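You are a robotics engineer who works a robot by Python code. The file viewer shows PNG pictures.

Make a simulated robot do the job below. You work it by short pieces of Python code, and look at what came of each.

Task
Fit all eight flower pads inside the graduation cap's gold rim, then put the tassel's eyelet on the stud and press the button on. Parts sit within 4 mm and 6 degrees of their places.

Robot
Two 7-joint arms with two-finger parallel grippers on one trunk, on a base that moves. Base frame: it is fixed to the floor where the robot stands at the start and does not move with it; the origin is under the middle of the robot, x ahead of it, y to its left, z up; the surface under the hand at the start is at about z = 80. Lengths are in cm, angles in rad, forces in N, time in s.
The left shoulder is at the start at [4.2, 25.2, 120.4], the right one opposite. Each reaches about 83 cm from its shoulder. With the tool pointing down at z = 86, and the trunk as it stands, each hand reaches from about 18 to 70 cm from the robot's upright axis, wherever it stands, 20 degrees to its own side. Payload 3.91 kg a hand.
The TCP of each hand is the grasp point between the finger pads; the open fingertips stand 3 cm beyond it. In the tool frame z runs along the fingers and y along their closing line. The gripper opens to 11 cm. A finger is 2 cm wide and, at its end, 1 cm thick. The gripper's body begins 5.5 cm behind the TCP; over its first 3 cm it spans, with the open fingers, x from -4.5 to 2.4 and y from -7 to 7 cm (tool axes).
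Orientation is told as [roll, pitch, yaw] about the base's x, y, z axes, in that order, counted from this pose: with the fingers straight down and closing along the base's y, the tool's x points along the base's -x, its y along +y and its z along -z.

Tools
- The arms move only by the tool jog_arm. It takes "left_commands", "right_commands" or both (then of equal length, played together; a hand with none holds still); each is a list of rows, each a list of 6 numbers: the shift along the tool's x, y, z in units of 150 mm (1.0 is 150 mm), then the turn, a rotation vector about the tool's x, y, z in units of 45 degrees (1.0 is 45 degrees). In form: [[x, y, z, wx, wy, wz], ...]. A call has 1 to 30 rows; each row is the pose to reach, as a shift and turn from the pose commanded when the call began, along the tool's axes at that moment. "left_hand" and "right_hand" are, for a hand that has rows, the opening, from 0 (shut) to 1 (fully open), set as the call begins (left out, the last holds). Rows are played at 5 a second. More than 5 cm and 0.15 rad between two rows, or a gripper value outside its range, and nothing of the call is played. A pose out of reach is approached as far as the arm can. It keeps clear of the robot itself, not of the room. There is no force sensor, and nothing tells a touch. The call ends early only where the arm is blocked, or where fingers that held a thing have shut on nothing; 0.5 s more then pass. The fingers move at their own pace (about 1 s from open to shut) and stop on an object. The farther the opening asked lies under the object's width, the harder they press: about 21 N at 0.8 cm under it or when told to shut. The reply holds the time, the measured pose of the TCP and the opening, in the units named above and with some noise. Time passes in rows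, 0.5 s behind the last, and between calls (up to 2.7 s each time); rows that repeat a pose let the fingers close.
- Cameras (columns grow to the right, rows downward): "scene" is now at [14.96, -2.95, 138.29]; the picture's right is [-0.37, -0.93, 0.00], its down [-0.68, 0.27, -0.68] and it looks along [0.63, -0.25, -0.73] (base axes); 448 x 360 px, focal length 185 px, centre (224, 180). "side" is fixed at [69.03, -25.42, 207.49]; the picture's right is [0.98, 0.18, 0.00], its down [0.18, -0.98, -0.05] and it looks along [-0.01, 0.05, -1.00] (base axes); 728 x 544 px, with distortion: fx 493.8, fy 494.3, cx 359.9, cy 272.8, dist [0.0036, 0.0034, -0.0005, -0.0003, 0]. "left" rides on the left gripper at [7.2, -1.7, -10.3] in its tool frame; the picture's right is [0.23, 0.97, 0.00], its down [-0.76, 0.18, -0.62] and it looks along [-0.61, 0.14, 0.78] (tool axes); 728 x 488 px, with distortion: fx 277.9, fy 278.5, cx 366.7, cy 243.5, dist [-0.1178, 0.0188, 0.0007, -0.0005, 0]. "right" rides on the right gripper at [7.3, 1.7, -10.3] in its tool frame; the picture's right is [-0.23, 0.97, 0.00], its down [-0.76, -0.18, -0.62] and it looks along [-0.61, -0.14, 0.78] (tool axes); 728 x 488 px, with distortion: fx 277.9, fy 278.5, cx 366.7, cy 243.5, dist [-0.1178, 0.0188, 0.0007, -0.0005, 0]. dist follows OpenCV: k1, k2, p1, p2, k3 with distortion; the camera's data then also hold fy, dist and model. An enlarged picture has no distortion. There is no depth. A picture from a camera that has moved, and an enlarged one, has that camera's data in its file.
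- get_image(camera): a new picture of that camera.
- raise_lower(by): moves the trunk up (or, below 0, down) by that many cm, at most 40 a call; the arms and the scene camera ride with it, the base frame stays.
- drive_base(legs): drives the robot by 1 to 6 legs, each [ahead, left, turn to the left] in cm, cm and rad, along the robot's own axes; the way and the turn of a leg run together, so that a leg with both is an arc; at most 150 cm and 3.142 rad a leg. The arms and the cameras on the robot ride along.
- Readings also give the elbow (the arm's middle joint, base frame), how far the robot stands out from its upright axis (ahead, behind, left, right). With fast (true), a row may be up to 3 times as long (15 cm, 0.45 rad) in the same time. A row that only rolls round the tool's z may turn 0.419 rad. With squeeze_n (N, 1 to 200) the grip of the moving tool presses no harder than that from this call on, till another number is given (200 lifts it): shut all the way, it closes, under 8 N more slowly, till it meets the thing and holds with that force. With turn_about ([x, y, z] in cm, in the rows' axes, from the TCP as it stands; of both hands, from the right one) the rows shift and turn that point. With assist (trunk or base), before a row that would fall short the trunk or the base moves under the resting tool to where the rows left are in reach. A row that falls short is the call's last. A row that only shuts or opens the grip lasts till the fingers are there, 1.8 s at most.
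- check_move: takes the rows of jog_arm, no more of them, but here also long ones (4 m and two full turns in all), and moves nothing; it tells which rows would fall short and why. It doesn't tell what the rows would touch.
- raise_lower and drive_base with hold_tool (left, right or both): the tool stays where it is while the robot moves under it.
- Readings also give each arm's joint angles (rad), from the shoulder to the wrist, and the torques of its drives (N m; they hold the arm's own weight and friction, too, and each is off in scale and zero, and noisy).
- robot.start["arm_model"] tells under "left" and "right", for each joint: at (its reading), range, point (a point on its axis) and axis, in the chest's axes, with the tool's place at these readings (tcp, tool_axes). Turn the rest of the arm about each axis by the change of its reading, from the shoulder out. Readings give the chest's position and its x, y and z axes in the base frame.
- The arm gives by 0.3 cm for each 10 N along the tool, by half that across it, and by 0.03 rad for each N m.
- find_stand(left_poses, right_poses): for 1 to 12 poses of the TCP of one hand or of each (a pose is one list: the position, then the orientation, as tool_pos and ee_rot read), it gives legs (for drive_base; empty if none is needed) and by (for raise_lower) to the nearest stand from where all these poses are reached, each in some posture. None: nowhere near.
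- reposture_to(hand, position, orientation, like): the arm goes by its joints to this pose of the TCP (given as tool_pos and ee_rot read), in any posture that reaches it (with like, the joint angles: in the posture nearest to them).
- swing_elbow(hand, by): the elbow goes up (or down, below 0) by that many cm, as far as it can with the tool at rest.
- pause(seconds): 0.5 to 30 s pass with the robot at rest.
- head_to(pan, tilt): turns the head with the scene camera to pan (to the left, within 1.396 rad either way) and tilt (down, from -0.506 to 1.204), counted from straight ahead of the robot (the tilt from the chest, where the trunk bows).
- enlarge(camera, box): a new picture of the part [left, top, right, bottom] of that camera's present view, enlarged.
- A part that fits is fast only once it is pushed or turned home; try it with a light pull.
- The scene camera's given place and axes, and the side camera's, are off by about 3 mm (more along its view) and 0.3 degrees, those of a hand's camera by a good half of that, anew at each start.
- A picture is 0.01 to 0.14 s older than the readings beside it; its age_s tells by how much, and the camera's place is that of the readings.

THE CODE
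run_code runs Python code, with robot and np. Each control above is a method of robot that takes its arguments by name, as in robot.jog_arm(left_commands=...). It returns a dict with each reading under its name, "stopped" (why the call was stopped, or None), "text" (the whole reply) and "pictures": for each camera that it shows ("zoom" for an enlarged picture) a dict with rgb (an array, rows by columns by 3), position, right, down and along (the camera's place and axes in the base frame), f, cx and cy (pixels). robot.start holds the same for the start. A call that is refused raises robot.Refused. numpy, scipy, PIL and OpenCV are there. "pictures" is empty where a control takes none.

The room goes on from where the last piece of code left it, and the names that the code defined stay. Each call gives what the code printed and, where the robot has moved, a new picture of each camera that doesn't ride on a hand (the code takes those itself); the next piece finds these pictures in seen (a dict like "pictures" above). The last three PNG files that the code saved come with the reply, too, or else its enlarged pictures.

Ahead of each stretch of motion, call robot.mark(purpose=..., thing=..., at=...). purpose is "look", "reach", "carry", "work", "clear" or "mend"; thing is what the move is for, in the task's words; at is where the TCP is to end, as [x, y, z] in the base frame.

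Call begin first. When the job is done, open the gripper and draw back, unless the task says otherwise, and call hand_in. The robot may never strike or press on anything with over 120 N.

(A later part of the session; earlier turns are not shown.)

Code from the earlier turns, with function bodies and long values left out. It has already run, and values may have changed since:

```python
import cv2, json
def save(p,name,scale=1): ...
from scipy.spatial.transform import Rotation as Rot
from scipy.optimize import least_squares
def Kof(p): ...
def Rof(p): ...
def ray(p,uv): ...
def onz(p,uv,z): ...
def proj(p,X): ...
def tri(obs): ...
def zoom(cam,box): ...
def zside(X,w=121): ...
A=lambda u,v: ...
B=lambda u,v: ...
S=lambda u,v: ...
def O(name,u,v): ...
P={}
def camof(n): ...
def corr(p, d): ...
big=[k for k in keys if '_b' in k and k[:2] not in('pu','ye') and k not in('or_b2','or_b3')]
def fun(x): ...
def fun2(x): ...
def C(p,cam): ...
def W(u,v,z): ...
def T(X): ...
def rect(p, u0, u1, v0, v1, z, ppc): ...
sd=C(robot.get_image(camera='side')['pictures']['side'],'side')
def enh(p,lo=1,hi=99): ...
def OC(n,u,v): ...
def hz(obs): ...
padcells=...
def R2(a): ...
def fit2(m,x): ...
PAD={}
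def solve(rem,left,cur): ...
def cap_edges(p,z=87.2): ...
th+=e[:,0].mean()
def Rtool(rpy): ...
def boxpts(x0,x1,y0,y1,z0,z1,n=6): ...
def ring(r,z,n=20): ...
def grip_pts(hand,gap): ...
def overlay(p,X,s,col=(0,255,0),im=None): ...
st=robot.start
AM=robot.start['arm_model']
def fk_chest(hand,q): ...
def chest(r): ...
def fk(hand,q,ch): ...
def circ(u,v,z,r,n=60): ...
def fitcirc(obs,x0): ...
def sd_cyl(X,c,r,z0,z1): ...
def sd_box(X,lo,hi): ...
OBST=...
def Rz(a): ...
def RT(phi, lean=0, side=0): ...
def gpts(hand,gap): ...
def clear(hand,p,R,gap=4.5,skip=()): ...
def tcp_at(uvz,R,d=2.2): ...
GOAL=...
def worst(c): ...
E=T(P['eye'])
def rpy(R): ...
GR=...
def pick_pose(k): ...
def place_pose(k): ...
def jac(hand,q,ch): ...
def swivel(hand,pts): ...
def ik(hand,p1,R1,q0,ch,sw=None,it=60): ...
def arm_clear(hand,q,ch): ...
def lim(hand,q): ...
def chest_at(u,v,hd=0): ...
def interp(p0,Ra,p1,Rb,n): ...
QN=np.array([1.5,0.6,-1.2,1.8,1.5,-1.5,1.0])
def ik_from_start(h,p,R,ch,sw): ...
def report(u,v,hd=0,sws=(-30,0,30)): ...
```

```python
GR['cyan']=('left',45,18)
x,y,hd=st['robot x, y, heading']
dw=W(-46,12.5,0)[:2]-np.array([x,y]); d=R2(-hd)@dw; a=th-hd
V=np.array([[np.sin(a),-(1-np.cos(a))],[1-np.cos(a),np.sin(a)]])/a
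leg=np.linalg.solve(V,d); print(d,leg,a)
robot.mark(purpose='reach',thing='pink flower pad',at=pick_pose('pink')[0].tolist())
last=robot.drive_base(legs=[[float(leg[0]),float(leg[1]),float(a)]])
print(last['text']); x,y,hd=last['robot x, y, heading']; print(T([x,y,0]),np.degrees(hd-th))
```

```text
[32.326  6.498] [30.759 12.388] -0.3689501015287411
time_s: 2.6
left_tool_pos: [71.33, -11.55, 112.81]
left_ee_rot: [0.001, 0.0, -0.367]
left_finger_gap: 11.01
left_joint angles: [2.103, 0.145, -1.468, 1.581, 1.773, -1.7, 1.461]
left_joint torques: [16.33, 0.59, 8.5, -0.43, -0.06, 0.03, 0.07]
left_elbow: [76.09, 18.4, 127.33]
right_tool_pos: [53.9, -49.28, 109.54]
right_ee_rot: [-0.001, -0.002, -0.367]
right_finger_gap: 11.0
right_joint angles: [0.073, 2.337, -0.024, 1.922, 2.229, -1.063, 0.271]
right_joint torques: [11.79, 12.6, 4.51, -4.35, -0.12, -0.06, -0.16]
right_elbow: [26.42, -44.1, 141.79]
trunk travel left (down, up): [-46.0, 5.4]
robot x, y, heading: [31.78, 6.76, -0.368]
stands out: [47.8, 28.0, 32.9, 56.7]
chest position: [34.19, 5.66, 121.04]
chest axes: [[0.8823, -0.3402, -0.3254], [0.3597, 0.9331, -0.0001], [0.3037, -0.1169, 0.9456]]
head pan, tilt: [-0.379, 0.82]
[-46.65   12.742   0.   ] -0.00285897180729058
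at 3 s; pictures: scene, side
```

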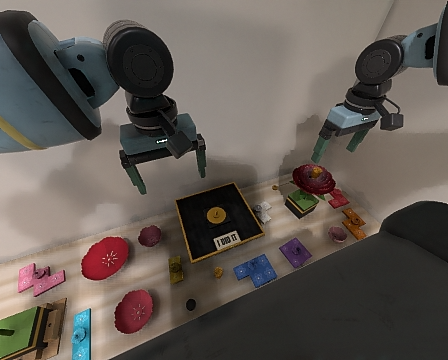

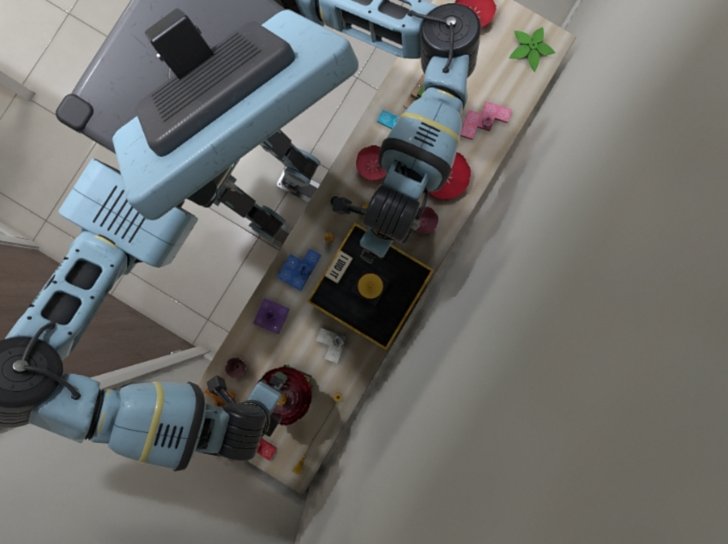

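```python
from scipy import ndimage as ndi
def full(cam): return robot.get_image(camera=cam)['pictures'][cam]
def zoom_at(cam,X,pf=None,minw=None,marg=1.0):
    pf=pf or full(cam); pc=C(pf,cam); X=np.atleast_2d(X); uv=proj(pc,X); H,Wd=pf['rgb'].shape[:2]
    m=marg*pf['f']/np.linalg.norm(X-pc['position'],axis=1).min()
    lo=uv.min(0)-m; hi=uv.max(0)+m; c=(lo+hi)/2; w=max(hi[0]-lo[0],(hi[1]-lo[1])*Wd/H,minw or Wd/6); h=w*H/Wd
    box=[max(0,c[0]-w/2),max(0,c[1]-h/2),min(Wd,c[0]+w/2),min(H,c[1]+h/2)]
    return zoom(cam,box)
def patch(p,X,half=0.9,ppc=60):
    d=X-p['position']; d/=np.linalg.norm(d); a=np.array(p['right'])-d*(d@p['right']); a/=np.linalg.norm(a); b=np.cross(d,a)
    g=np.arange(-int(half*ppc),int(half*ppc)+1)/ppc; G=X+g[None,:,None]*a+g[:,None,None]*b
    uv=proj(p,G.reshape(-1,3)).reshape(len(g),len(g),2)
    return cv2.remap(np.ascontiguousarray(p['rgb']).astype(np.uint8),(uv[...,0]-.5).astype(np.float32),(uv[...,1]-.5).astype(np.float32),cv2.INTER_CUBIC,borderMode=cv2.BORDER_REPLICATE),uv
def find_bead(p,X,r0,search=0.5,ppc=60):
    im,uv=patch(p,X,search+0.4,ppc); lab=cv2.cvtColor(im.astype(np.float32)/255,cv2.COLOR_RGB2Lab)
    lab=ndi.gaussian_filter(lab,(1,1,0)); gy,gx=np.gradient(lab,axis=(0,1)); n=im.shape[0]; S=np.zeros((n,n))
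    for an in np.linspace(0,2*np.pi,32,endpoint=False):
        c,s=np.cos(an),np.sin(an); g=np.sqrt(np.clip(np.linalg.norm(gx*c+gy*s,axis=2)-0.7*np.linalg.norm(-gx*s+gy*c,axis=2),0,None))
        S+=ndi.shift(g,(-r0*ppc*s,-r0*ppc*c),order=1)/32
    S=ndi.gaussian_filter(S,0.7); yy,xx=np.mgrid[:n,:n]; S[np.hypot(yy-n//2,xx-n//2)>search*ppc]=0
    i,j=np.unravel_index(S.argmax(),S.shape)
    di=0.5*(S[i-1,j]-S[i+1,j])/(S[i-1,j]-2*S[i,j]+S[i+1,j]); dj=0.5*(S[i,j-1]-S[i,j+1])/(S[i,j-1]-2*S[i,j]+S[i,j+1])
    out=np.array([ndi.map_coordinates(uv[...,k],[[i+di],[j+dj]],order=1)[0] for k in(0,1)])
    vis=cv2.resize(enh(im,0.1,99.9),(160,160),interpolation=cv2.INTER_CUBIC); k=160/n
    for an in np.linspace(0,2*np.pi,12,endpoint=False): cv2.circle(vis,(int((j+dj+.5+r0*ppc*np.cos(an))*k),int((i+di+.5+r0*ppc*np.sin(an))*k)),1,(0,255,0),-1)
    return out,S[i,j],vis
def brad(k): return 0.21 if k in big else 0.145
def sheet(vs,name,n=8):
    vs=list(vs)
    while len(vs)%n: vs.append(np.zeros_like(vs[0]))
    save(np.concatenate([np.concatenate(vs[i:i+n],1) for i in range(0,len(vs),n)],0),name)
def look_beads(cam,ks,pos=None,search=0.5):
    pos=pos or P; pf=full(cam); out=[];vs=[]; H,Wd=pf['rgb'].shape[:2]
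    for k in ks:
        u,v=proj(C(pf,cam),pos[k])
        if not(5<u<Wd-5 and 5<v<H-5): continue
        z=zoom_at(cam,pos[k],pf); pc=C(z,cam); uv,s,vis=find_bead(pc,pos[k],brad(k),search)
        d=T(onz(pc,uv,pos[k][2]))-T(pos[k]); cv2.putText(vis,cam[0]+' '+k,(2,12),0,.45,(0,255,0),1)
        out.append(dict(cam=cam,k=k,pic={a:b for a,b in z.items() if a!='rgb'},uv=uv,s=s,d=d[:2])); vs.append(vis); print(cam,k,d[:2],round(s,2))
    return out,vs
o1,v1=look_beads('scene',['pi_b1','pi_b4','cy_b1','cy_b2','ye_b1','blue_b1','blue_b4','pur_b1','pur_b3','wh_b2','red_b1','or_b1'])
o2,v2=look_beads('left',['ye_b1','ye_b2','blue_b1','blue_b2','blue_b4','pur_b1','pur_b3','cy_b1','cy_b2'])
o3,v3=look_beads('right',['blue_b1','blue_b4','pur_b1','pur_b3','or_b1','or_b4','red_b1','red_b2','wh_b1'])
sheet(v1+v2+v3,'a.png')
save(full('left'),'b.png'); save(full('right'),'c.png')
```

```text
scene pi_b1 [0.083 0.013] 2.06
scene pi_b4 [0.094 0.011] 2.01
scene cy_b2 [0.045 0.012] 2.35
scene ye_b1 [ 0.038 -0.023] 1.81
scene blue_b1 [ 0.049 -0.038] 2.0
scene blue_b4 [ 0.022 -0.03 ] 2.22
scene pur_b1 [ 0.021 -0.049] 1.91
scene pur_b3 [ 0.024 -0.032] 1.85
scene wh_b2 [ 0.037 -0.027] 1.57
scene red_b1 [ 0.03  -0.025] 2.04
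scene or_b1 [ 0.04  -0.025] 2.02
left ye_b1 [0.098 0.183] 1.84
left ye_b2 [0.095 0.184] 1.74
left cy_b1 [0.099 0.224] 2.1
left cy_b2 [0.122 0.23 ] 2.08
right or_b4 [ 0.288 -0.12 ] 2.48
right red_b1 [ 0.278 -0.141] 2.67
right red_b2 [ 0.276 -0.124] 2.62
right wh_b1 [ 0.275 -0.185] 1.19
at 3 s; pictures: a.png, b.png, c.png
```

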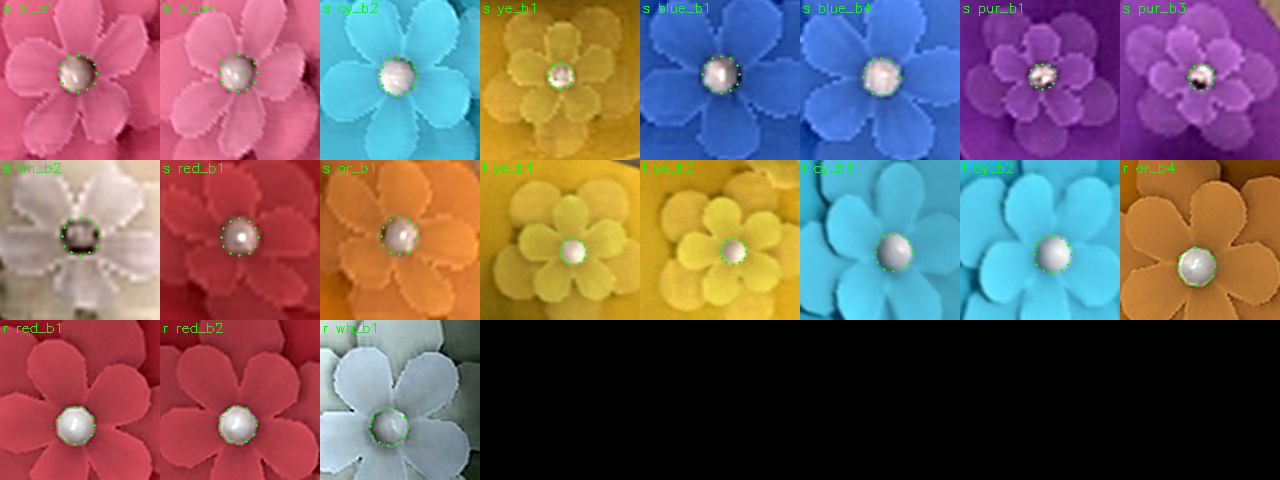

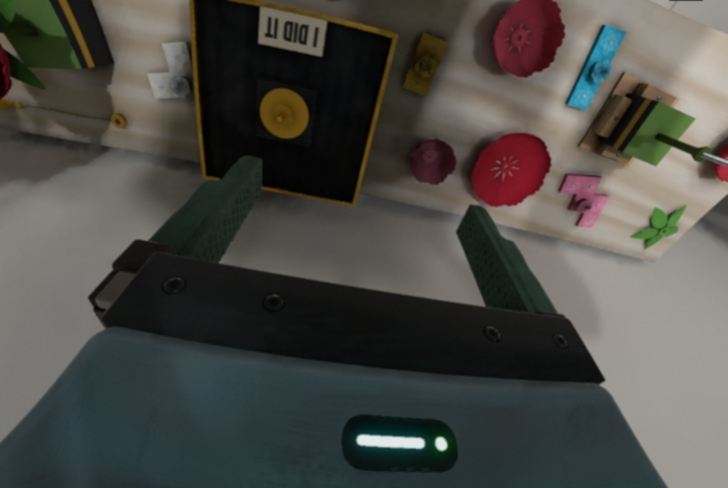

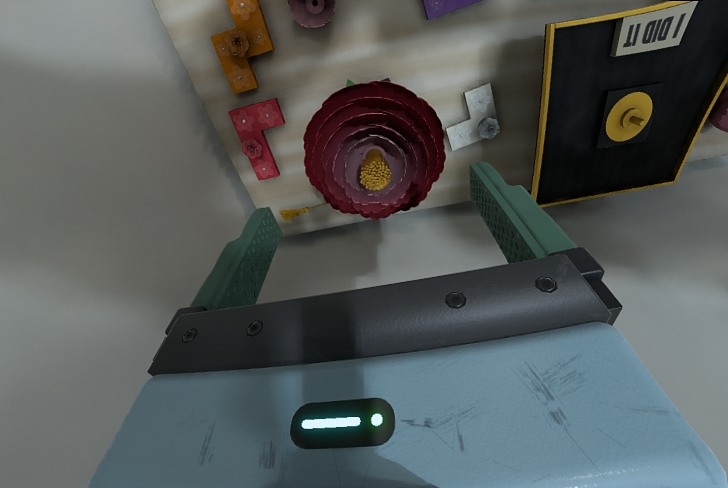

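```python
for h in('left','right'):
    for r,pics in((st,st['pictures']),(last,{c:full(c) for c in('left','right','scene')})):
        R=Rtool(r[h+'_ee_rot']); p=pics[h]; s=pics['scene']
        print(h,'tool',R.T@(p['position']-np.array(r[h+'_tool_pos'])),Rot.from_matrix(R.T@Rof(p).T).as_rotvec().round(4).tolist(),'scene',Rof(s)@(p['position']-s['position']),Rot.from_matrix(Rof(s)@Rof(p).T).as_rotvec().round(4).tolist())
print(robot.get_image(camera='left')['text'])
pf=full('left'); z=zoom_at('left',W(np.array([-11,-11,11,11]),np.array([-11,11,-11,11]),87.2),pf); save(z,'a.png',1.5)
z=zoom_at('left',W(0,0,88),pf); save(z,'b.png',1.5)
z=zoom_at('right',W(0,0,88)); save(z,'c.png',1.5)
```

```text
left tool [  7.299  -1.707 -10.353] [-0.5665, -0.4508, 1.2847] scene [-6.219 -4.383 24.612] [-0.5383, 0.1035, 2.6252]
left tool [  7.254  -1.771 -10.422] [-0.5662, -0.45, 1.2873] scene [-6.324 -4.366 24.649] [-0.5405, 0.1032, 2.6264]
right tool [  7.38    1.799 -10.263] [-0.4782, -0.6028, 1.7244] scene [ 29.962 -10.342  34.935] [-0.145, 0.1156, 3.0213]
right tool [  7.204   1.616 -10.206] [-0.4758, -0.6049, 1.7252] scene [ 30.024 -10.468  35.141] [-0.1445, 0.114, 3.0221]
taken
at 3 s; pictures: a.png, b.png, c.png
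```

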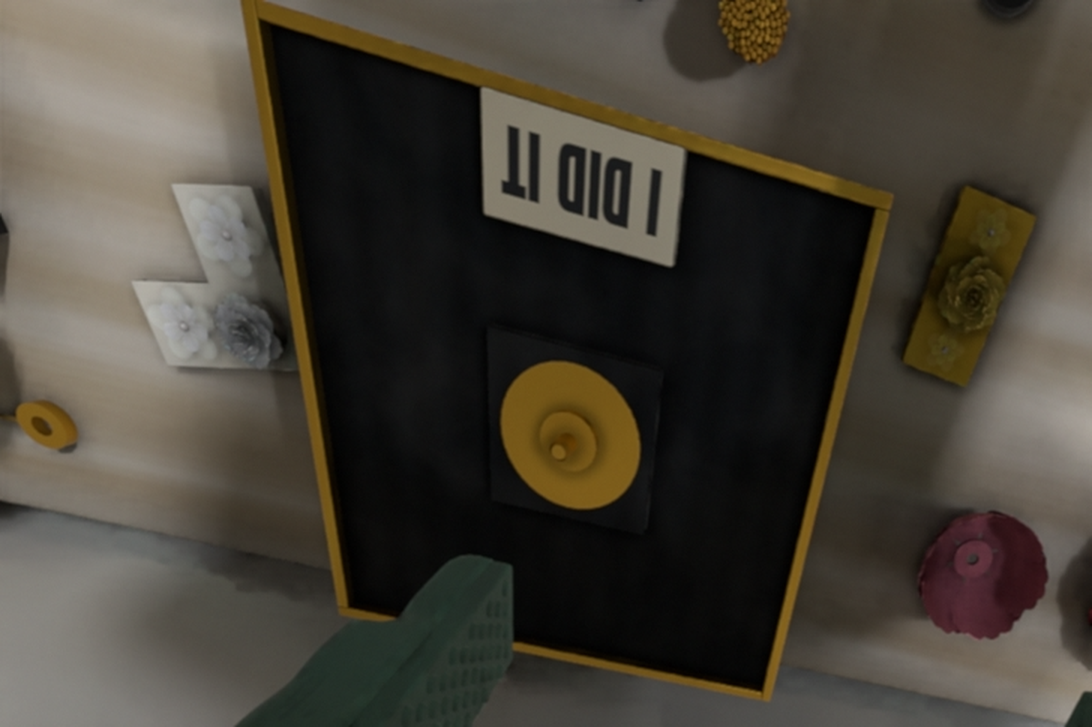

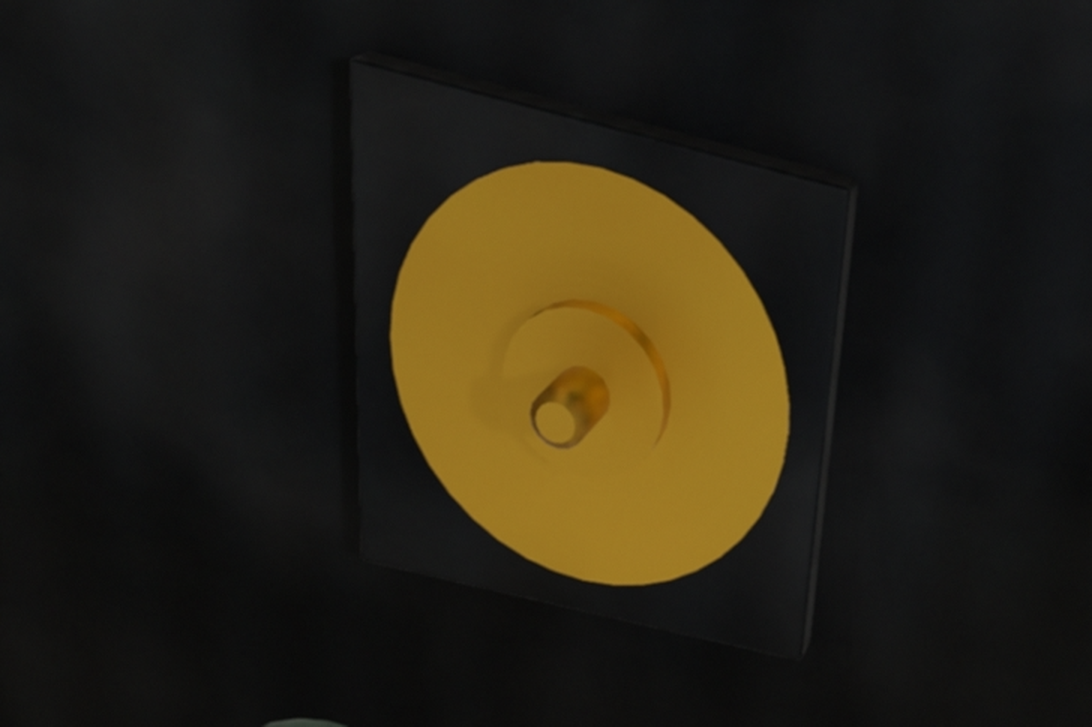

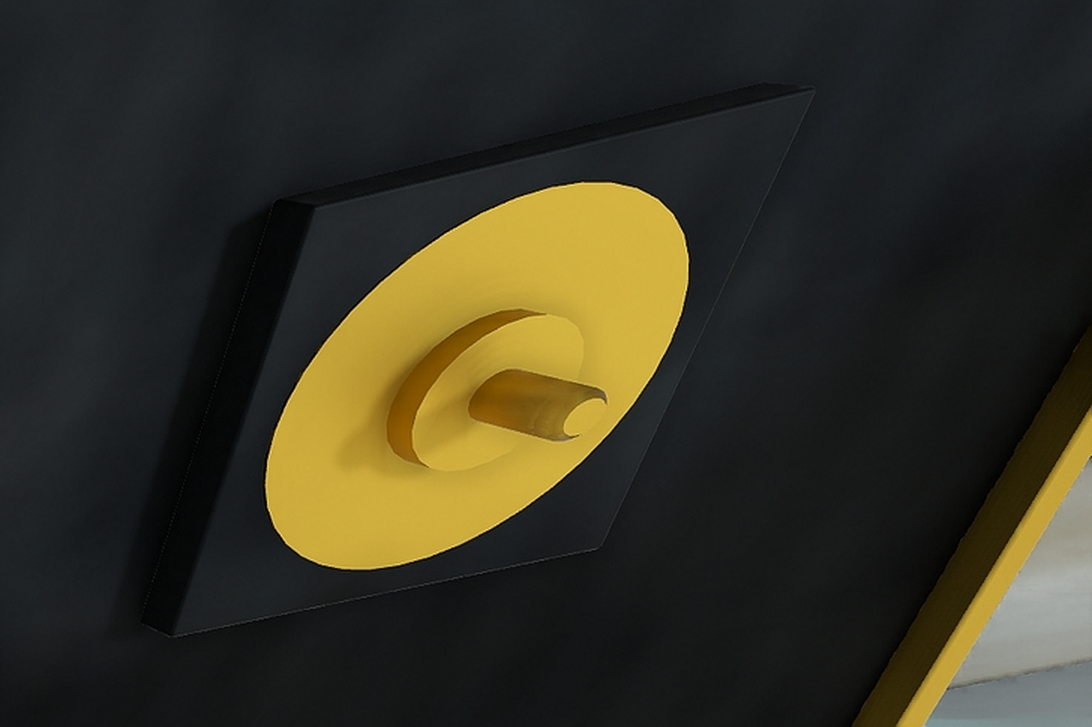

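```python
FT={}; ims=[]
for h in('left','right'):
    R=Rtool(last[h+'_ee_rot']); p=np.array(last[h+'_tool_pos']); pf=full(h); row=[]
    for s in(-1,1):
        X=np.array([[1,s*5.5,3],[-1,s*5.5,3],[1,s*5.5,1],[-1,s*5.5,1],[1,s*6.5,3]])@R.T+p
        z=zoom_at(h,X,pf,marg=0.5); FT[h,s]=z; im=overlay(C(z,h),X,1,(255,0,0)); im=overlay(z,X,1,(255,255,0),im); row.append(im)
    ims.append(np.concatenate(row,1))
save(np.concatenate(ims,0),'a.png')
ims=[]; pf=full('scene')
for h in('left','right'):
    R=Rtool(last[h+'_ee_rot']); p=np.array(last[h+'_tool_pos']); row=[]
    for s in(-1,1):
        X=np.array([[1,s*5.5,3],[-1,s*5.5,3],[1,s*5.5,1],[-1,s*5.5,1],[1,s*6.5,3]])@R.T+p
        z=zoom_at('scene',X,pf,marg=0.5,minw=30); FT['scene',h,s]=z; row.append(overlay(C(z,'scene'),X,1.25,(255,0,0)))
    ims.append(np.concatenate(row,1))
save(np.concatenate(ims,0),'b.png')
```

```text
at 3 s; pictures: a.png, b.png
```

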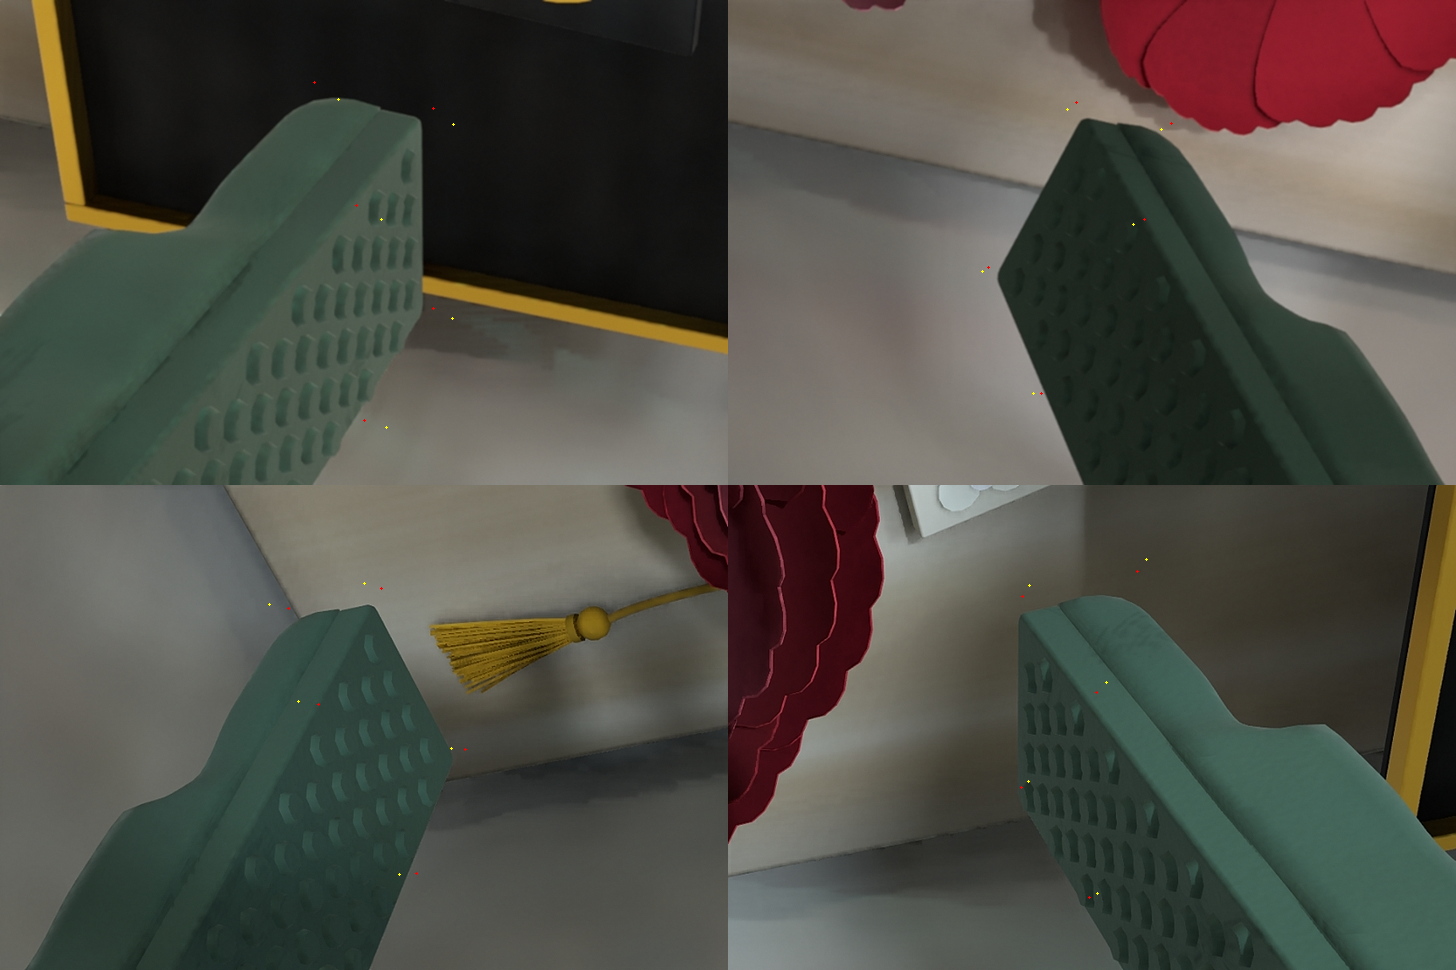

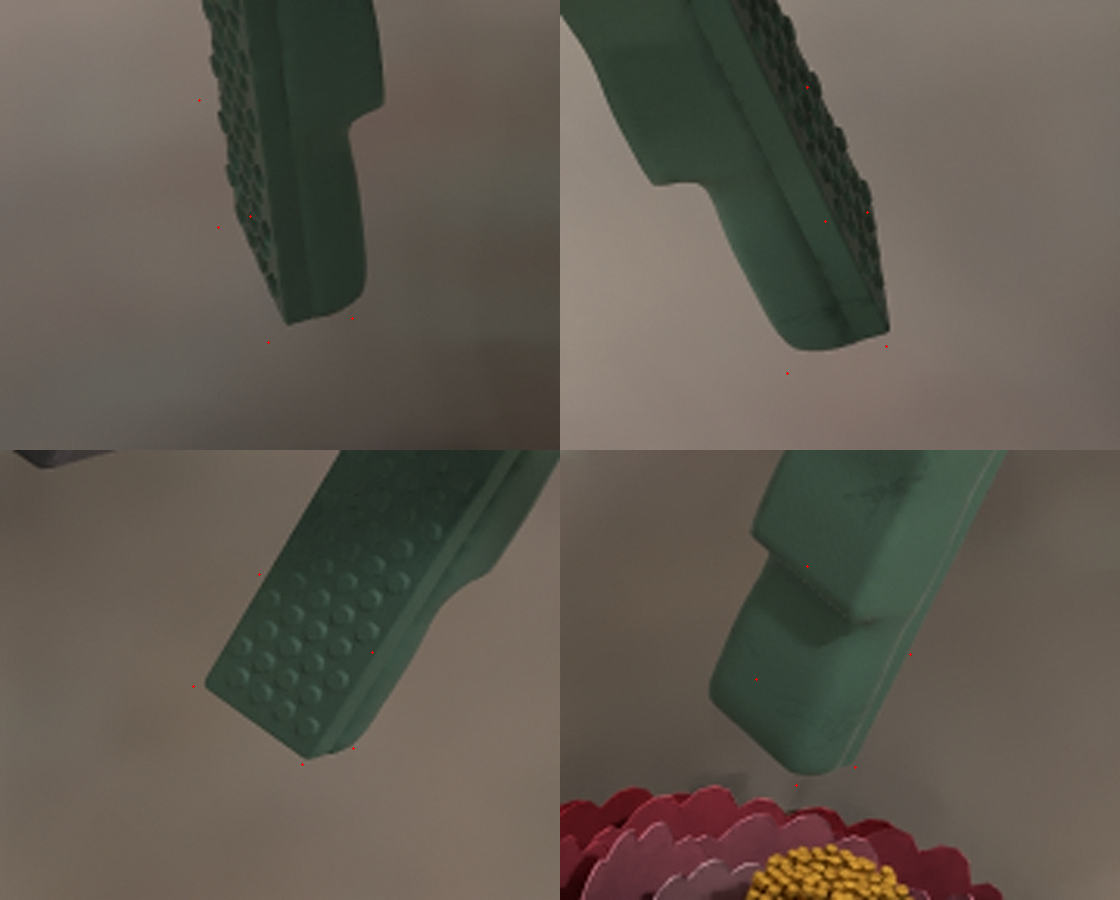

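```python
FTO={('left',-1):[(421,118),(423,314)],('left',1):[(356,117),(269,277)],('right',-1):[(374,118),(453,276)],('right',1):[(291,129),(291,317)]}
NOM={'left':np.array([7.27,-1.72,-10.33,-0.5663,-0.4504,1.286]),'right':np.array([7.28,1.71,-10.28,-0.477,-0.6038,1.7248])}
def setpose(p,pos,Rc):  # Rc: columns right, down, along
    q=dict(p); q['position']=np.array(pos,float); q['right'],q['down'],q['along']=np.array(Rc).T; return q
def fm(x):
    res=[]
    for i,h in enumerate(('left','right')):
        m=x[6*i:6*i+6]
        for s in(-1,1):
            X=np.array([[x[12],s*x[13],x[14]],[-x[12],s*x[13],x[14]]])
            res+=list((proj(setpose(FT[h,s],m[:3],Rot.from_rotvec(m[3:]).as_matrix()),X)-FTO[h,s]).ravel()/2)
        res+=list((m-NOM[h])/[.2,.2,.25,.003,.003,.003])
    return np.r_[res,(x[12]-.97)/.05,(x[13]-5.57)/.05,(x[14]-2.95)/.05]
s=least_squares(fm,np.r_[NOM['left'],NOM['right'],.97,5.57,2.95]); MOUNT={'left':s.x[:6],'right':s.x[6:12]}; print(s.x[:6]-NOM['left'],s.x[6:12]-NOM['right'],s.x[12:],np.abs(s.fun).max())
CMD={}
for h in('left','right'):
    a=Rz(th-0.0)@(np.array(st[h+'_tool_pos'])-st['pictures']['scene']['position'])+full('scene')['position']
    print(a,last[h+'_tool_pos']); CMD[h]=((a+np.array(last[h+'_tool_pos']))/2,Rtool([0,0,-0.3675]))
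GAP={'left':11,'right':11}
def smooth_path(start,wps,vmax=4.4,wmax=0.135,blend=4.0,acc=1.6,vend=0.35):
    # way points (p,R) joined by rounded corners, timed with gentle start and end
    pts=[start]+list(wps); dense=[];
    yawu=[]
    rv=[Rot.from_matrix(R) for p,R in pts]
    P_=[];Q_=[]
    for (p0,Ra),(p1,Rb) in zip(pts[:-1],pts[1:]):
        L_=max(np.linalg.norm(p1-p0),Rot.from_matrix(Rb@Ra.T).magnitude()*vmax/wmax); n=max(1,int(np.ceil(L_/0.1)))
        for p,R in interp(p0,Ra,p1,Rb,n): P_.append(p);Q_.append(R)
    P_=np.array([start[0]]+P_);Q_=np.array([start[1]]+Q_)
    k=int(blend/0.1)
    if len(wps)>1 and k>0:
        A=np.c_[P_,Q_.reshape(-1,9)]; cs=np.r_[np.zeros((1,12)),np.cumsum(A,0)]; i=np.arange(len(A)); kk=np.minimum(k,np.minimum(i,len(A)-1-i))
        A=(cs[i+kk+1]-cs[i-kk])/(2*kk+1)[:,None]; P_=A[:,:3]; u,_,vt=np.linalg.svd(A[:,3:].reshape(-1,3,3)); Q_=u@vt
    rr=Rot.from_matrix(Q_); ds=np.maximum(np.linalg.norm(np.diff(P_,axis=0),axis=1),(rr[1:]*rr[:-1].inv()).magnitude()*vmax/wmax); S=np.r_[0,np.cumsum(ds)]
    if S[-1]<1e-6: return [wps[-1]]
    sm=(S[1:]+S[:-1])/2; v=np.minimum(vmax,np.minimum(np.sqrt(0.3**2+2*acc*sm),np.sqrt(vend**2+2*acc*0.6*(S[-1]-sm)))); tt=np.r_[0,np.cumsum(ds/v)]
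    n=int(np.ceil(tt[-1])); out=[]
    for t in np.linspace(0,tt[-1],n+1)[1:]:
        f=np.interp(t,tt,np.arange(len(tt))); i=min(int(f),len(tt)-2); a=f-i
        u,_,vt=np.linalg.svd(Q_[i]*(1-a)+Q_[i+1]*a); out.append((P_[i]*(1-a)+P_[i+1]*a,u@vt))
    out[-1]=(np.array(wps[-1][0],float),wps[-1][1]); return out
def rows_of(h,path):
    p0,Ra=CMD[h]; return [np.r_[Ra.T@(p-p0)/15,Rot.from_matrix(Ra.T@R).as_rotvec()/(np.pi/4)].tolist() for p,R in path]
def padpts(k):
    c=np.array(padcells[k]['cells'])*3.6; o=np.array([(a,b) for a in(-1.72,0,1.72) for b in(-1.72,0,1.72)]); return (c[:,None]+o).reshape(-1,2)
HELD={'left':None,'right':None}   # points of the held thing in tool axes
def simulate(h,path,gap=4.5,skip=(),every=1,q=None):
    q=np.array(last[h+'_joint angles']) if q is None else q; ch=chest(last)
    for i,(p,R) in enumerate(path):
        q,e=ik(h,p,R,q,ch); s=''
        if HELD[h] is not None:
            X=T(HELD[h]@R.T+p); s='held '+worst({k:float(f(X).min()) for k,f in OBST.items()})
        if i%every==0 or i==len(path)-1: print(i,T(p).round(1),'sw %.0f'%np.degrees(swivel(h,fk(h,q,ch)[2])),'j%d %.2f'%lim(h,q),'| hand',worst(clear(h,p,R,gap,skip)),'| arm',worst(arm_clear(h,q,ch)),'|',s,'' if e<1e-3 else 'NOIK')
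    if len(path)<=30: print(robot.check_move(**{h+'_commands':rows_of(h,path)})['text'])
    return q
def status(h):
    p,R=CMD[h]; pts=fk(h,last[h+'_joint angles'],chest(last))[2]
    print(h,'t',last['time_s'],'stopped',last['stopped'],'at',T(last[h+'_tool_pos']),'err',T(last[h+'_tool_pos'])-T(p),Rot.from_matrix(Rtool(last[h+'_ee_rot'])@R.T).as_rotvec(),'gap',last[h+'_finger_gap'],'\n   q',last[h+'_joint angles'],'sw %.0f'%np.degrees(swivel(h,pts)),'elbow',T(last[h+'_elbow']).round(1),'tau',last[h+'_joint torques'],'chest',last['chest position'])
def play(h,path,gap=None,**kw):
    global last
    while path:
        part,path=path[:30],path[30:]
        a={h+'_commands':rows_of(h,part)}; a.update(kw)
        if gap is not None: a[h+'_hand']=gap/11; GAP[h]=gap
        last=robot.jog_arm(**a); CMD[h]=part[-1]
        if last['stopped']: print(last['text']); status(h); raise RuntimeError('stopped')
    status(h)
def up(pose,dz): return (pose[0]+np.array([0,0,dz]),pose[1])
pk=pick_pose('pink'); path=smooth_path(CMD['left'],[(pk[0]+[0,0,17]+Rz(th)@[0,-3,0],RT(60,8)),up(pk,9),up(pk,2.8)],blend=5)
simulate('left',path)
```

```text
[-0.19   0.047  0.248 -0.    -0.    -0.001] [ 0.25  -0.025 -0.208  0.001  0.001 -0.002] [0.98  5.567 2.948] 1.2492438813552065
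[ 71.26  -11.718 112.92 ] [71.33, -11.55, 112.81]
[ 53.854 -49.334 109.55 ] [53.9, -49.28, 109.54]
0 [ -3.   10.8 112.6] sw 2 j6 0.31 | hand back 12.3 | arm back 12.3 |  
1 [ -2.5  13.3 111.8] sw 2 j6 0.32 | hand back 12.1 | arm back 12.1 |  
2 [ -1.9  17.1 110.7] sw 2 j6 0.33 | hand back 11.6 | arm back 12.0 |  
3 [ -1.2  21.2 109.4] sw 2 j6 0.34 | hand back 11.0 | arm back 11.9 |  
4 [ -0.5  25.3 108.2] sw 2 j6 0.35 | hand back 10.4 | arm back 12.0 |  
5 [  0.3  29.4 107. ] sw 2 j6 0.36 | hand back 9.6 | arm back 12.1 |  
6 [  1.   33.5 105.7] sw 2 j6 0.37 | hand back 8.6 | arm back 12.3 |  
7 [  1.7  37.6 104.5] sw 2 j6 0.39 | hand back 7.6 | arm back 12.3 |  
8 [  2.4  41.6 103.3] sw 2 j6 0.41 | hand back 6.7 | arm back 12.2 |  
9 [  3.1  45.7 102. ] sw 2 j6 0.43 | hand back 5.8 | arm back 12.2 |  
10 [ 3.6 49.1 99.4] sw 4 j6 0.48 | hand back 5.3 | arm back 12.2 |  
11 [ 3.7 51.  95.6] sw 6 j6 0.55 | hand back 5.1 | arm back 12.2 |  
12 [ 3.7 51.7 92.1] sw 8 j6 0.62 | hand back 5.1 | arm rod 10.6 |  
13 [ 3.7 52.  89.4] sw 9 j6 0.67 | hand back 5.1 | arm rod 8.7 |  
14 [ 3.7 52.  87.7] sw 10 j6 0.70 | hand back 5.1 | arm rod 7.5 |  
15 [ 3.7 52.  86.9] sw 11 j6 0.72 | hand back 5.1 | arm rod 6.9 |  
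every row is in reach
at 3 s; pictures: scene, side
```

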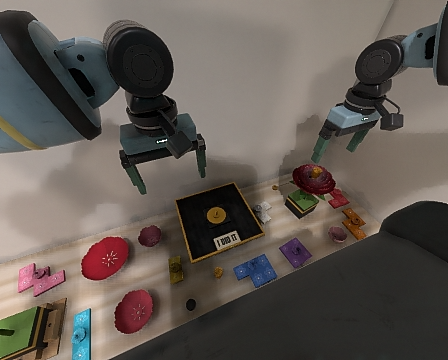

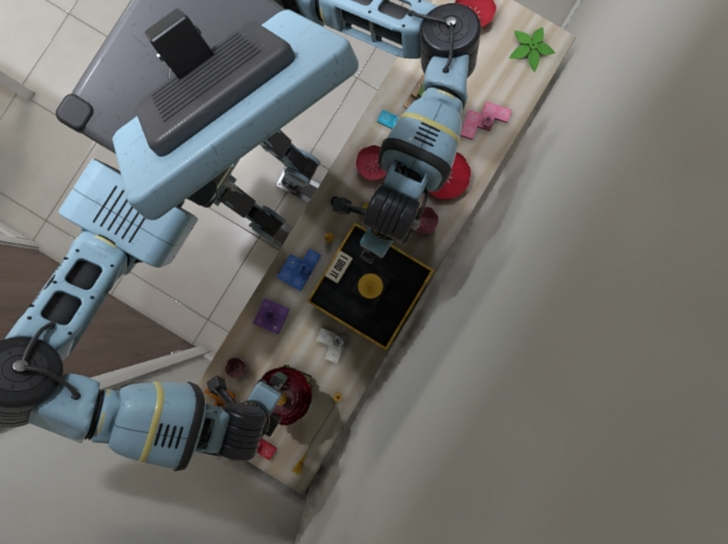

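```python
path=smooth_path(CMD['left'],[(pk[0]+[0,0,11],pk[1]),up(pk,2.8)],blend=6)
robot.mark(purpose='reach',thing='pink flower pad',at=pk[0].tolist())
play('left',path,gap=4.5)
o,v=look_beads('left',['pi_b1','pi_b2','pi_b3','pi_b4']); sheet(v,'b.png',4)
pf=full('left'); save(pf,'a.png',1.5)
```

```text
left t 6.1 stopped None at [ 3.73  51.948 87.   ] err [ 0.048 -0.066  0.133] [0.003 0.001 0.003] gap 4.5 
   q [1.712, 0.998, -1.749, 1.623, 1.272, -1.3, 1.932] sw 10 elbow [-22.1  64.3 115.8] tau [13.77, 0.15, 7.71, 1.71, -0.36, 0.18, 0.15] chest [34.18, 5.66, 121.02]
left pi_b1 [0.059 0.091] 2.12
left pi_b2 [0.07  0.105] 2.11
left pi_b3 [0.091 0.079] 2.06
left pi_b4 [0.089 0.079] 2.07
at 6 s; pictures: scene, side, b.png, a.png
```

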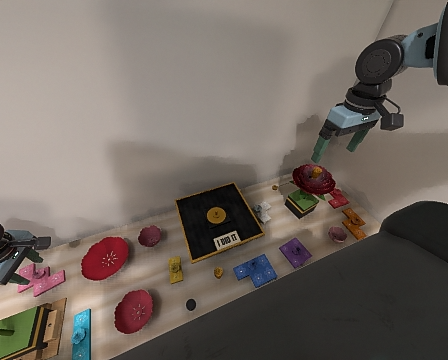

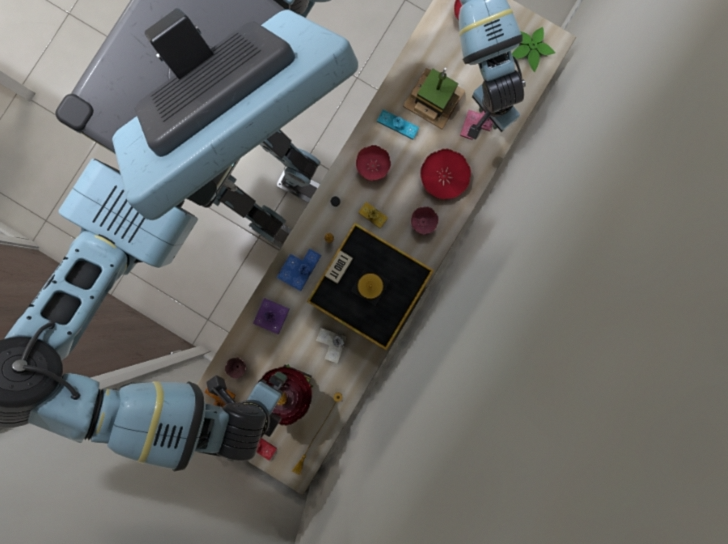

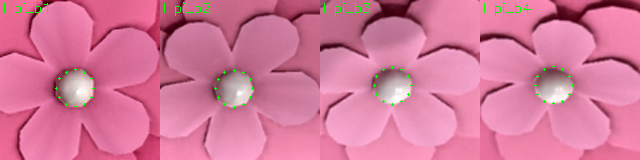

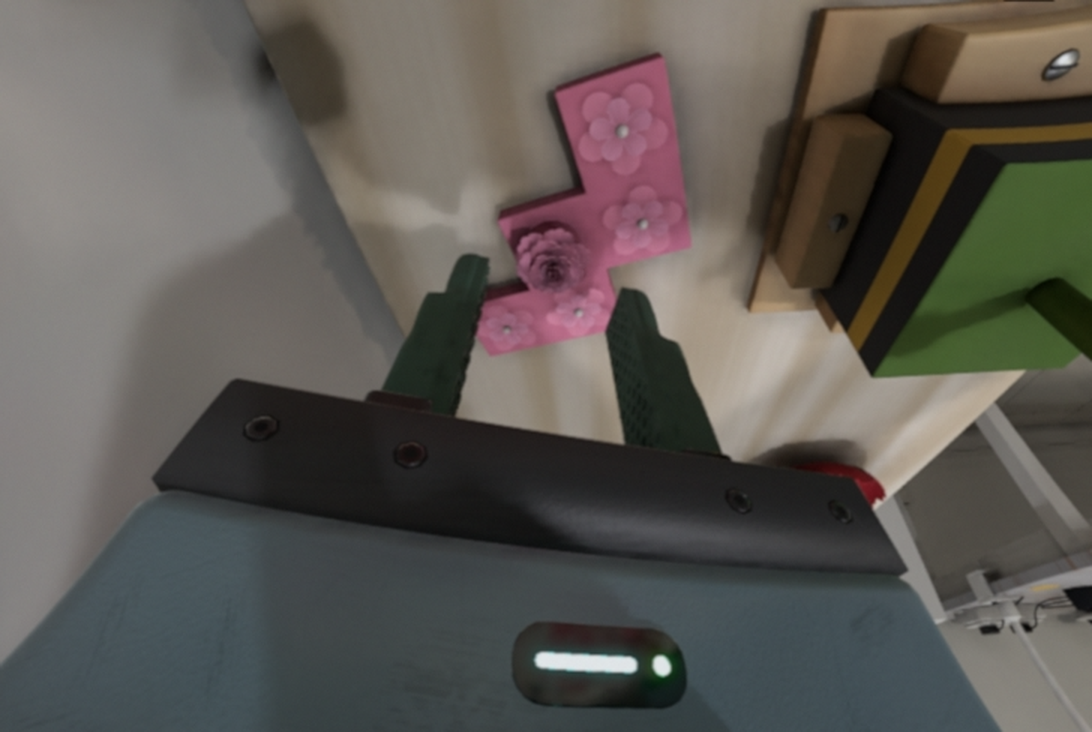

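```python
ZB=81.07; ZT=80.82
def beadpos(k,t,a,ztop):
    return {b:W(*(R2(a)@(np.array(c)*3.6)+t),ztop+0.25) for b,c in padcells[k]['beads'].items()}
def nominal_cam(h):
    # best guess of the camera pose from the given pose and the calibrated mount
    pf=full(h); Rn=Rot.from_rotvec(NOM[h][3:]).as_matrix(); Rt=Rof(pf).T@Rn.T; pt=pf['position']-Rt@NOM[h][:3]
    pt=(pt+np.array(last[h+'_tool_pos']))/2; Rt=Rot.from_matrix([Rt,Rtool(last[h+'_ee_rot'])]).mean().as_matrix()
    return pf,pt,Rt
def cam_of_tool(h,pt,Rt): return pt+Rt@MOUNT[h][:3],Rt@Rot.from_rotvec(MOUNT[h][3:]).as_matrix()
def locate(h,pos,search=0.5,show='b.png',smin=1.0):
    pf,pt,Rt=nominal_cam(h); obs=[];vs=[]; cp=cam_of_tool(h,pt,Rt)
    for b,X in pos.items():
        u,v=proj(setpose(pf,*cp),X)
        if not(8<u<720 and 8<v<330): continue
        z=zoom_at(h,X,pf); uv,s,vis=find_bead(setpose(z,*cp),X,brad(b),search); cv2.putText(vis,b+' %.1f'%s,(2,12),0,.45,(0,255,0),1); vs.append(vis)
        if s>smin: obs.append((z,X,uv))
    def pose(x): return pt+x[:3],Rot.from_rotvec(x[3:]).as_matrix()@Rt
    def fn(x):
        cp=cam_of_tool(h,*pose(x))
        return np.concatenate([(proj(setpose(z,*cp),X)-uv)*np.linalg.norm(X-cp[0])/z['f']/0.008 for z,X,uv in obs]+[x[:3]/0.15,x[3:]/0.004])
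    s=least_squares(fn,np.zeros(6),method='lm'); p,R=pose(s.x)
    if show: sheet(vs,show,4)
    print('located: n',len(obs),'res',np.abs(s.fun[:-6]).max().round(1),'vs reading',T(p)-T(pt),s.x[3:],'vs cmd',T(p)-T(CMD[h][0]),Rot.from_matrix(R@CMD[h][1].T).as_rotvec())
    return p,R
pt,Rt=locate('left',beadpos('pink',*PAD['pink'],ZT))
def outline(k,half=1.72):
    cells=[tuple(c) for c in padcells[k]['cells']]; S_=set(cells); segs=[]; g=1.8-half
    for c in cells:
        for n in((1,0),(-1,0),(0,1),(0,-1)):
            if (c[0]+n[0],c[1]+n[1]) in S_: continue
            t=np.array([-n[1],n[0]]); ends=[]
            for sg in(-1,1):
                nb=(c[0]+sg*t[0],c[1]+sg*t[1]); dg=(nb[0]+n[0],nb[1]+n[1])
                ends.append(np.array(c)*3.6+np.array(n)*half+sg*t*(half if nb not in S_ else 1.8+g if dg in S_ else 1.8))
            segs.append((ends[0],ends[1],np.array(n,float)))
    return segs
def outpts(k,t,a,z,half=1.72,n=9):
    X=np.concatenate([np.linspace(s[0],s[1],n) for s in outline(k,half)])@R2(a).T+t; return W(X[:,0],X[:,1],z)
pf=full('left'); X=outpts('pink',*PAD['pink'],ZT); z=zoom_at('left',X,pf,marg=0.3)
save(overlay(setpose(z,*cam_of_tool('left',pt,Rt)),np.r_[X,outpts('pink',*PAD['pink'],80.02,n=3)],2),'a.png')
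```

```text
located: n 4 res 0.4 vs reading [-0.083 -0.006 -0.023] [0.002 0.001 0.005] vs cmd [-0.014 -0.029  0.077] [0.005 0.003 0.007]
at 6 s; pictures: b.png, a.png
```

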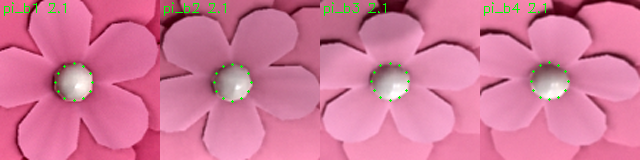

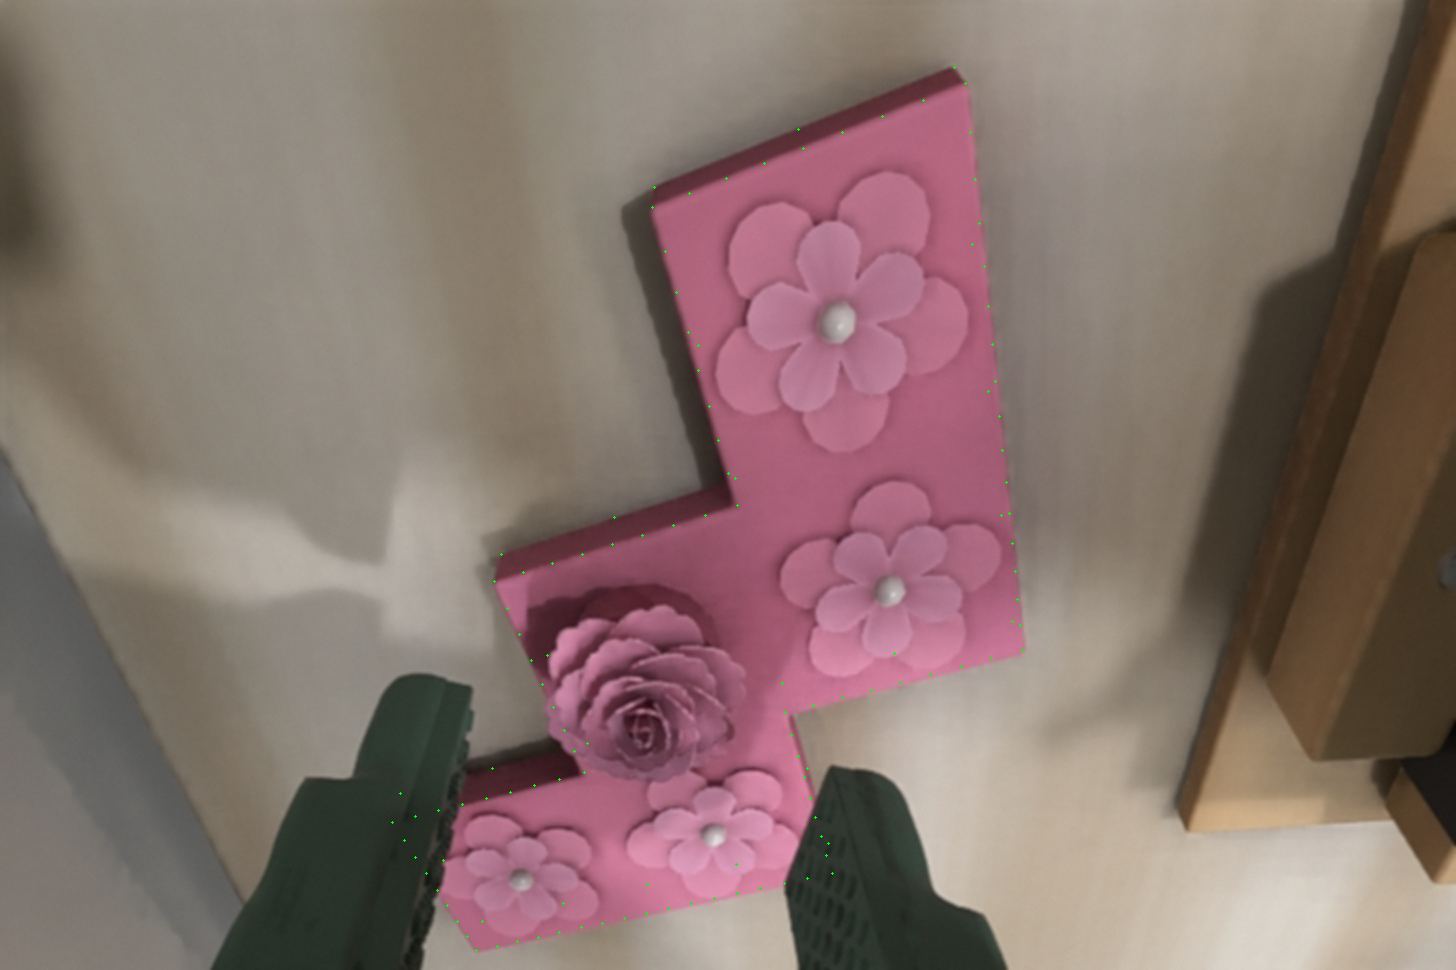

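```python
def aim(h,pt,target):  # command that brings the located tool position onto the target
    return (CMD[h][0]+(target[0]-pt),CMD[h][1])
play('left',smooth_path(CMD['left'],[aim('left',pt,pk)]))
play('left',[CMD['left']],gap=1.3,squeeze_n=15)
pt,Rt=locate('left',{k:v for k,v in beadpos('pink',*PAD['pink'],ZT).items()})
pf=full('left'); X=outpts('pink',*PAD['pink'],ZT); z=zoom_at('left',X,pf,marg=0.3)
save(overlay(setpose(z,*cam_of_tool('left',pt,Rt)),X,1.5),'a.png')
```

```text
left t 6.9 stopped None at [ 3.615 51.968 84.01 ] err [-0.081 -0.075  0.02 ] [0.004 0.003 0.003] gap 4.5 
   q [1.681, 0.972, -1.787, 1.581, 1.255, -1.236, 1.939] sw 12 elbow [-21.5  63.8 115.1] tau [14.57, 1.0, 8.17, 1.13, -0.3, 0.14, 0.18] chest [34.2, 5.65, 120.99]
left t 8.3 stopped None at [ 3.8   51.932 84.16 ] err [ 0.104 -0.11   0.17 ] [0.002 0.002 0.002] gap 2.58 
   q [1.681, 0.972, -1.785, 1.585, 1.255, -1.237, 1.941] sw 12 elbow [-21.5  63.8 115.1] tau [13.85, 1.09, 8.26, 0.82, -0.22, 0.08, 0.11] chest [34.19, 5.65, 120.99]
located: n 4 res 19.4 vs reading [-0.302 -0.221  0.548] [-0.049 -0.066 -0.003] vs cmd [-0.217 -0.239  0.737] [-0.046 -0.063 -0.001]
at 8 s; pictures: scene, side, b.png, a.png
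```

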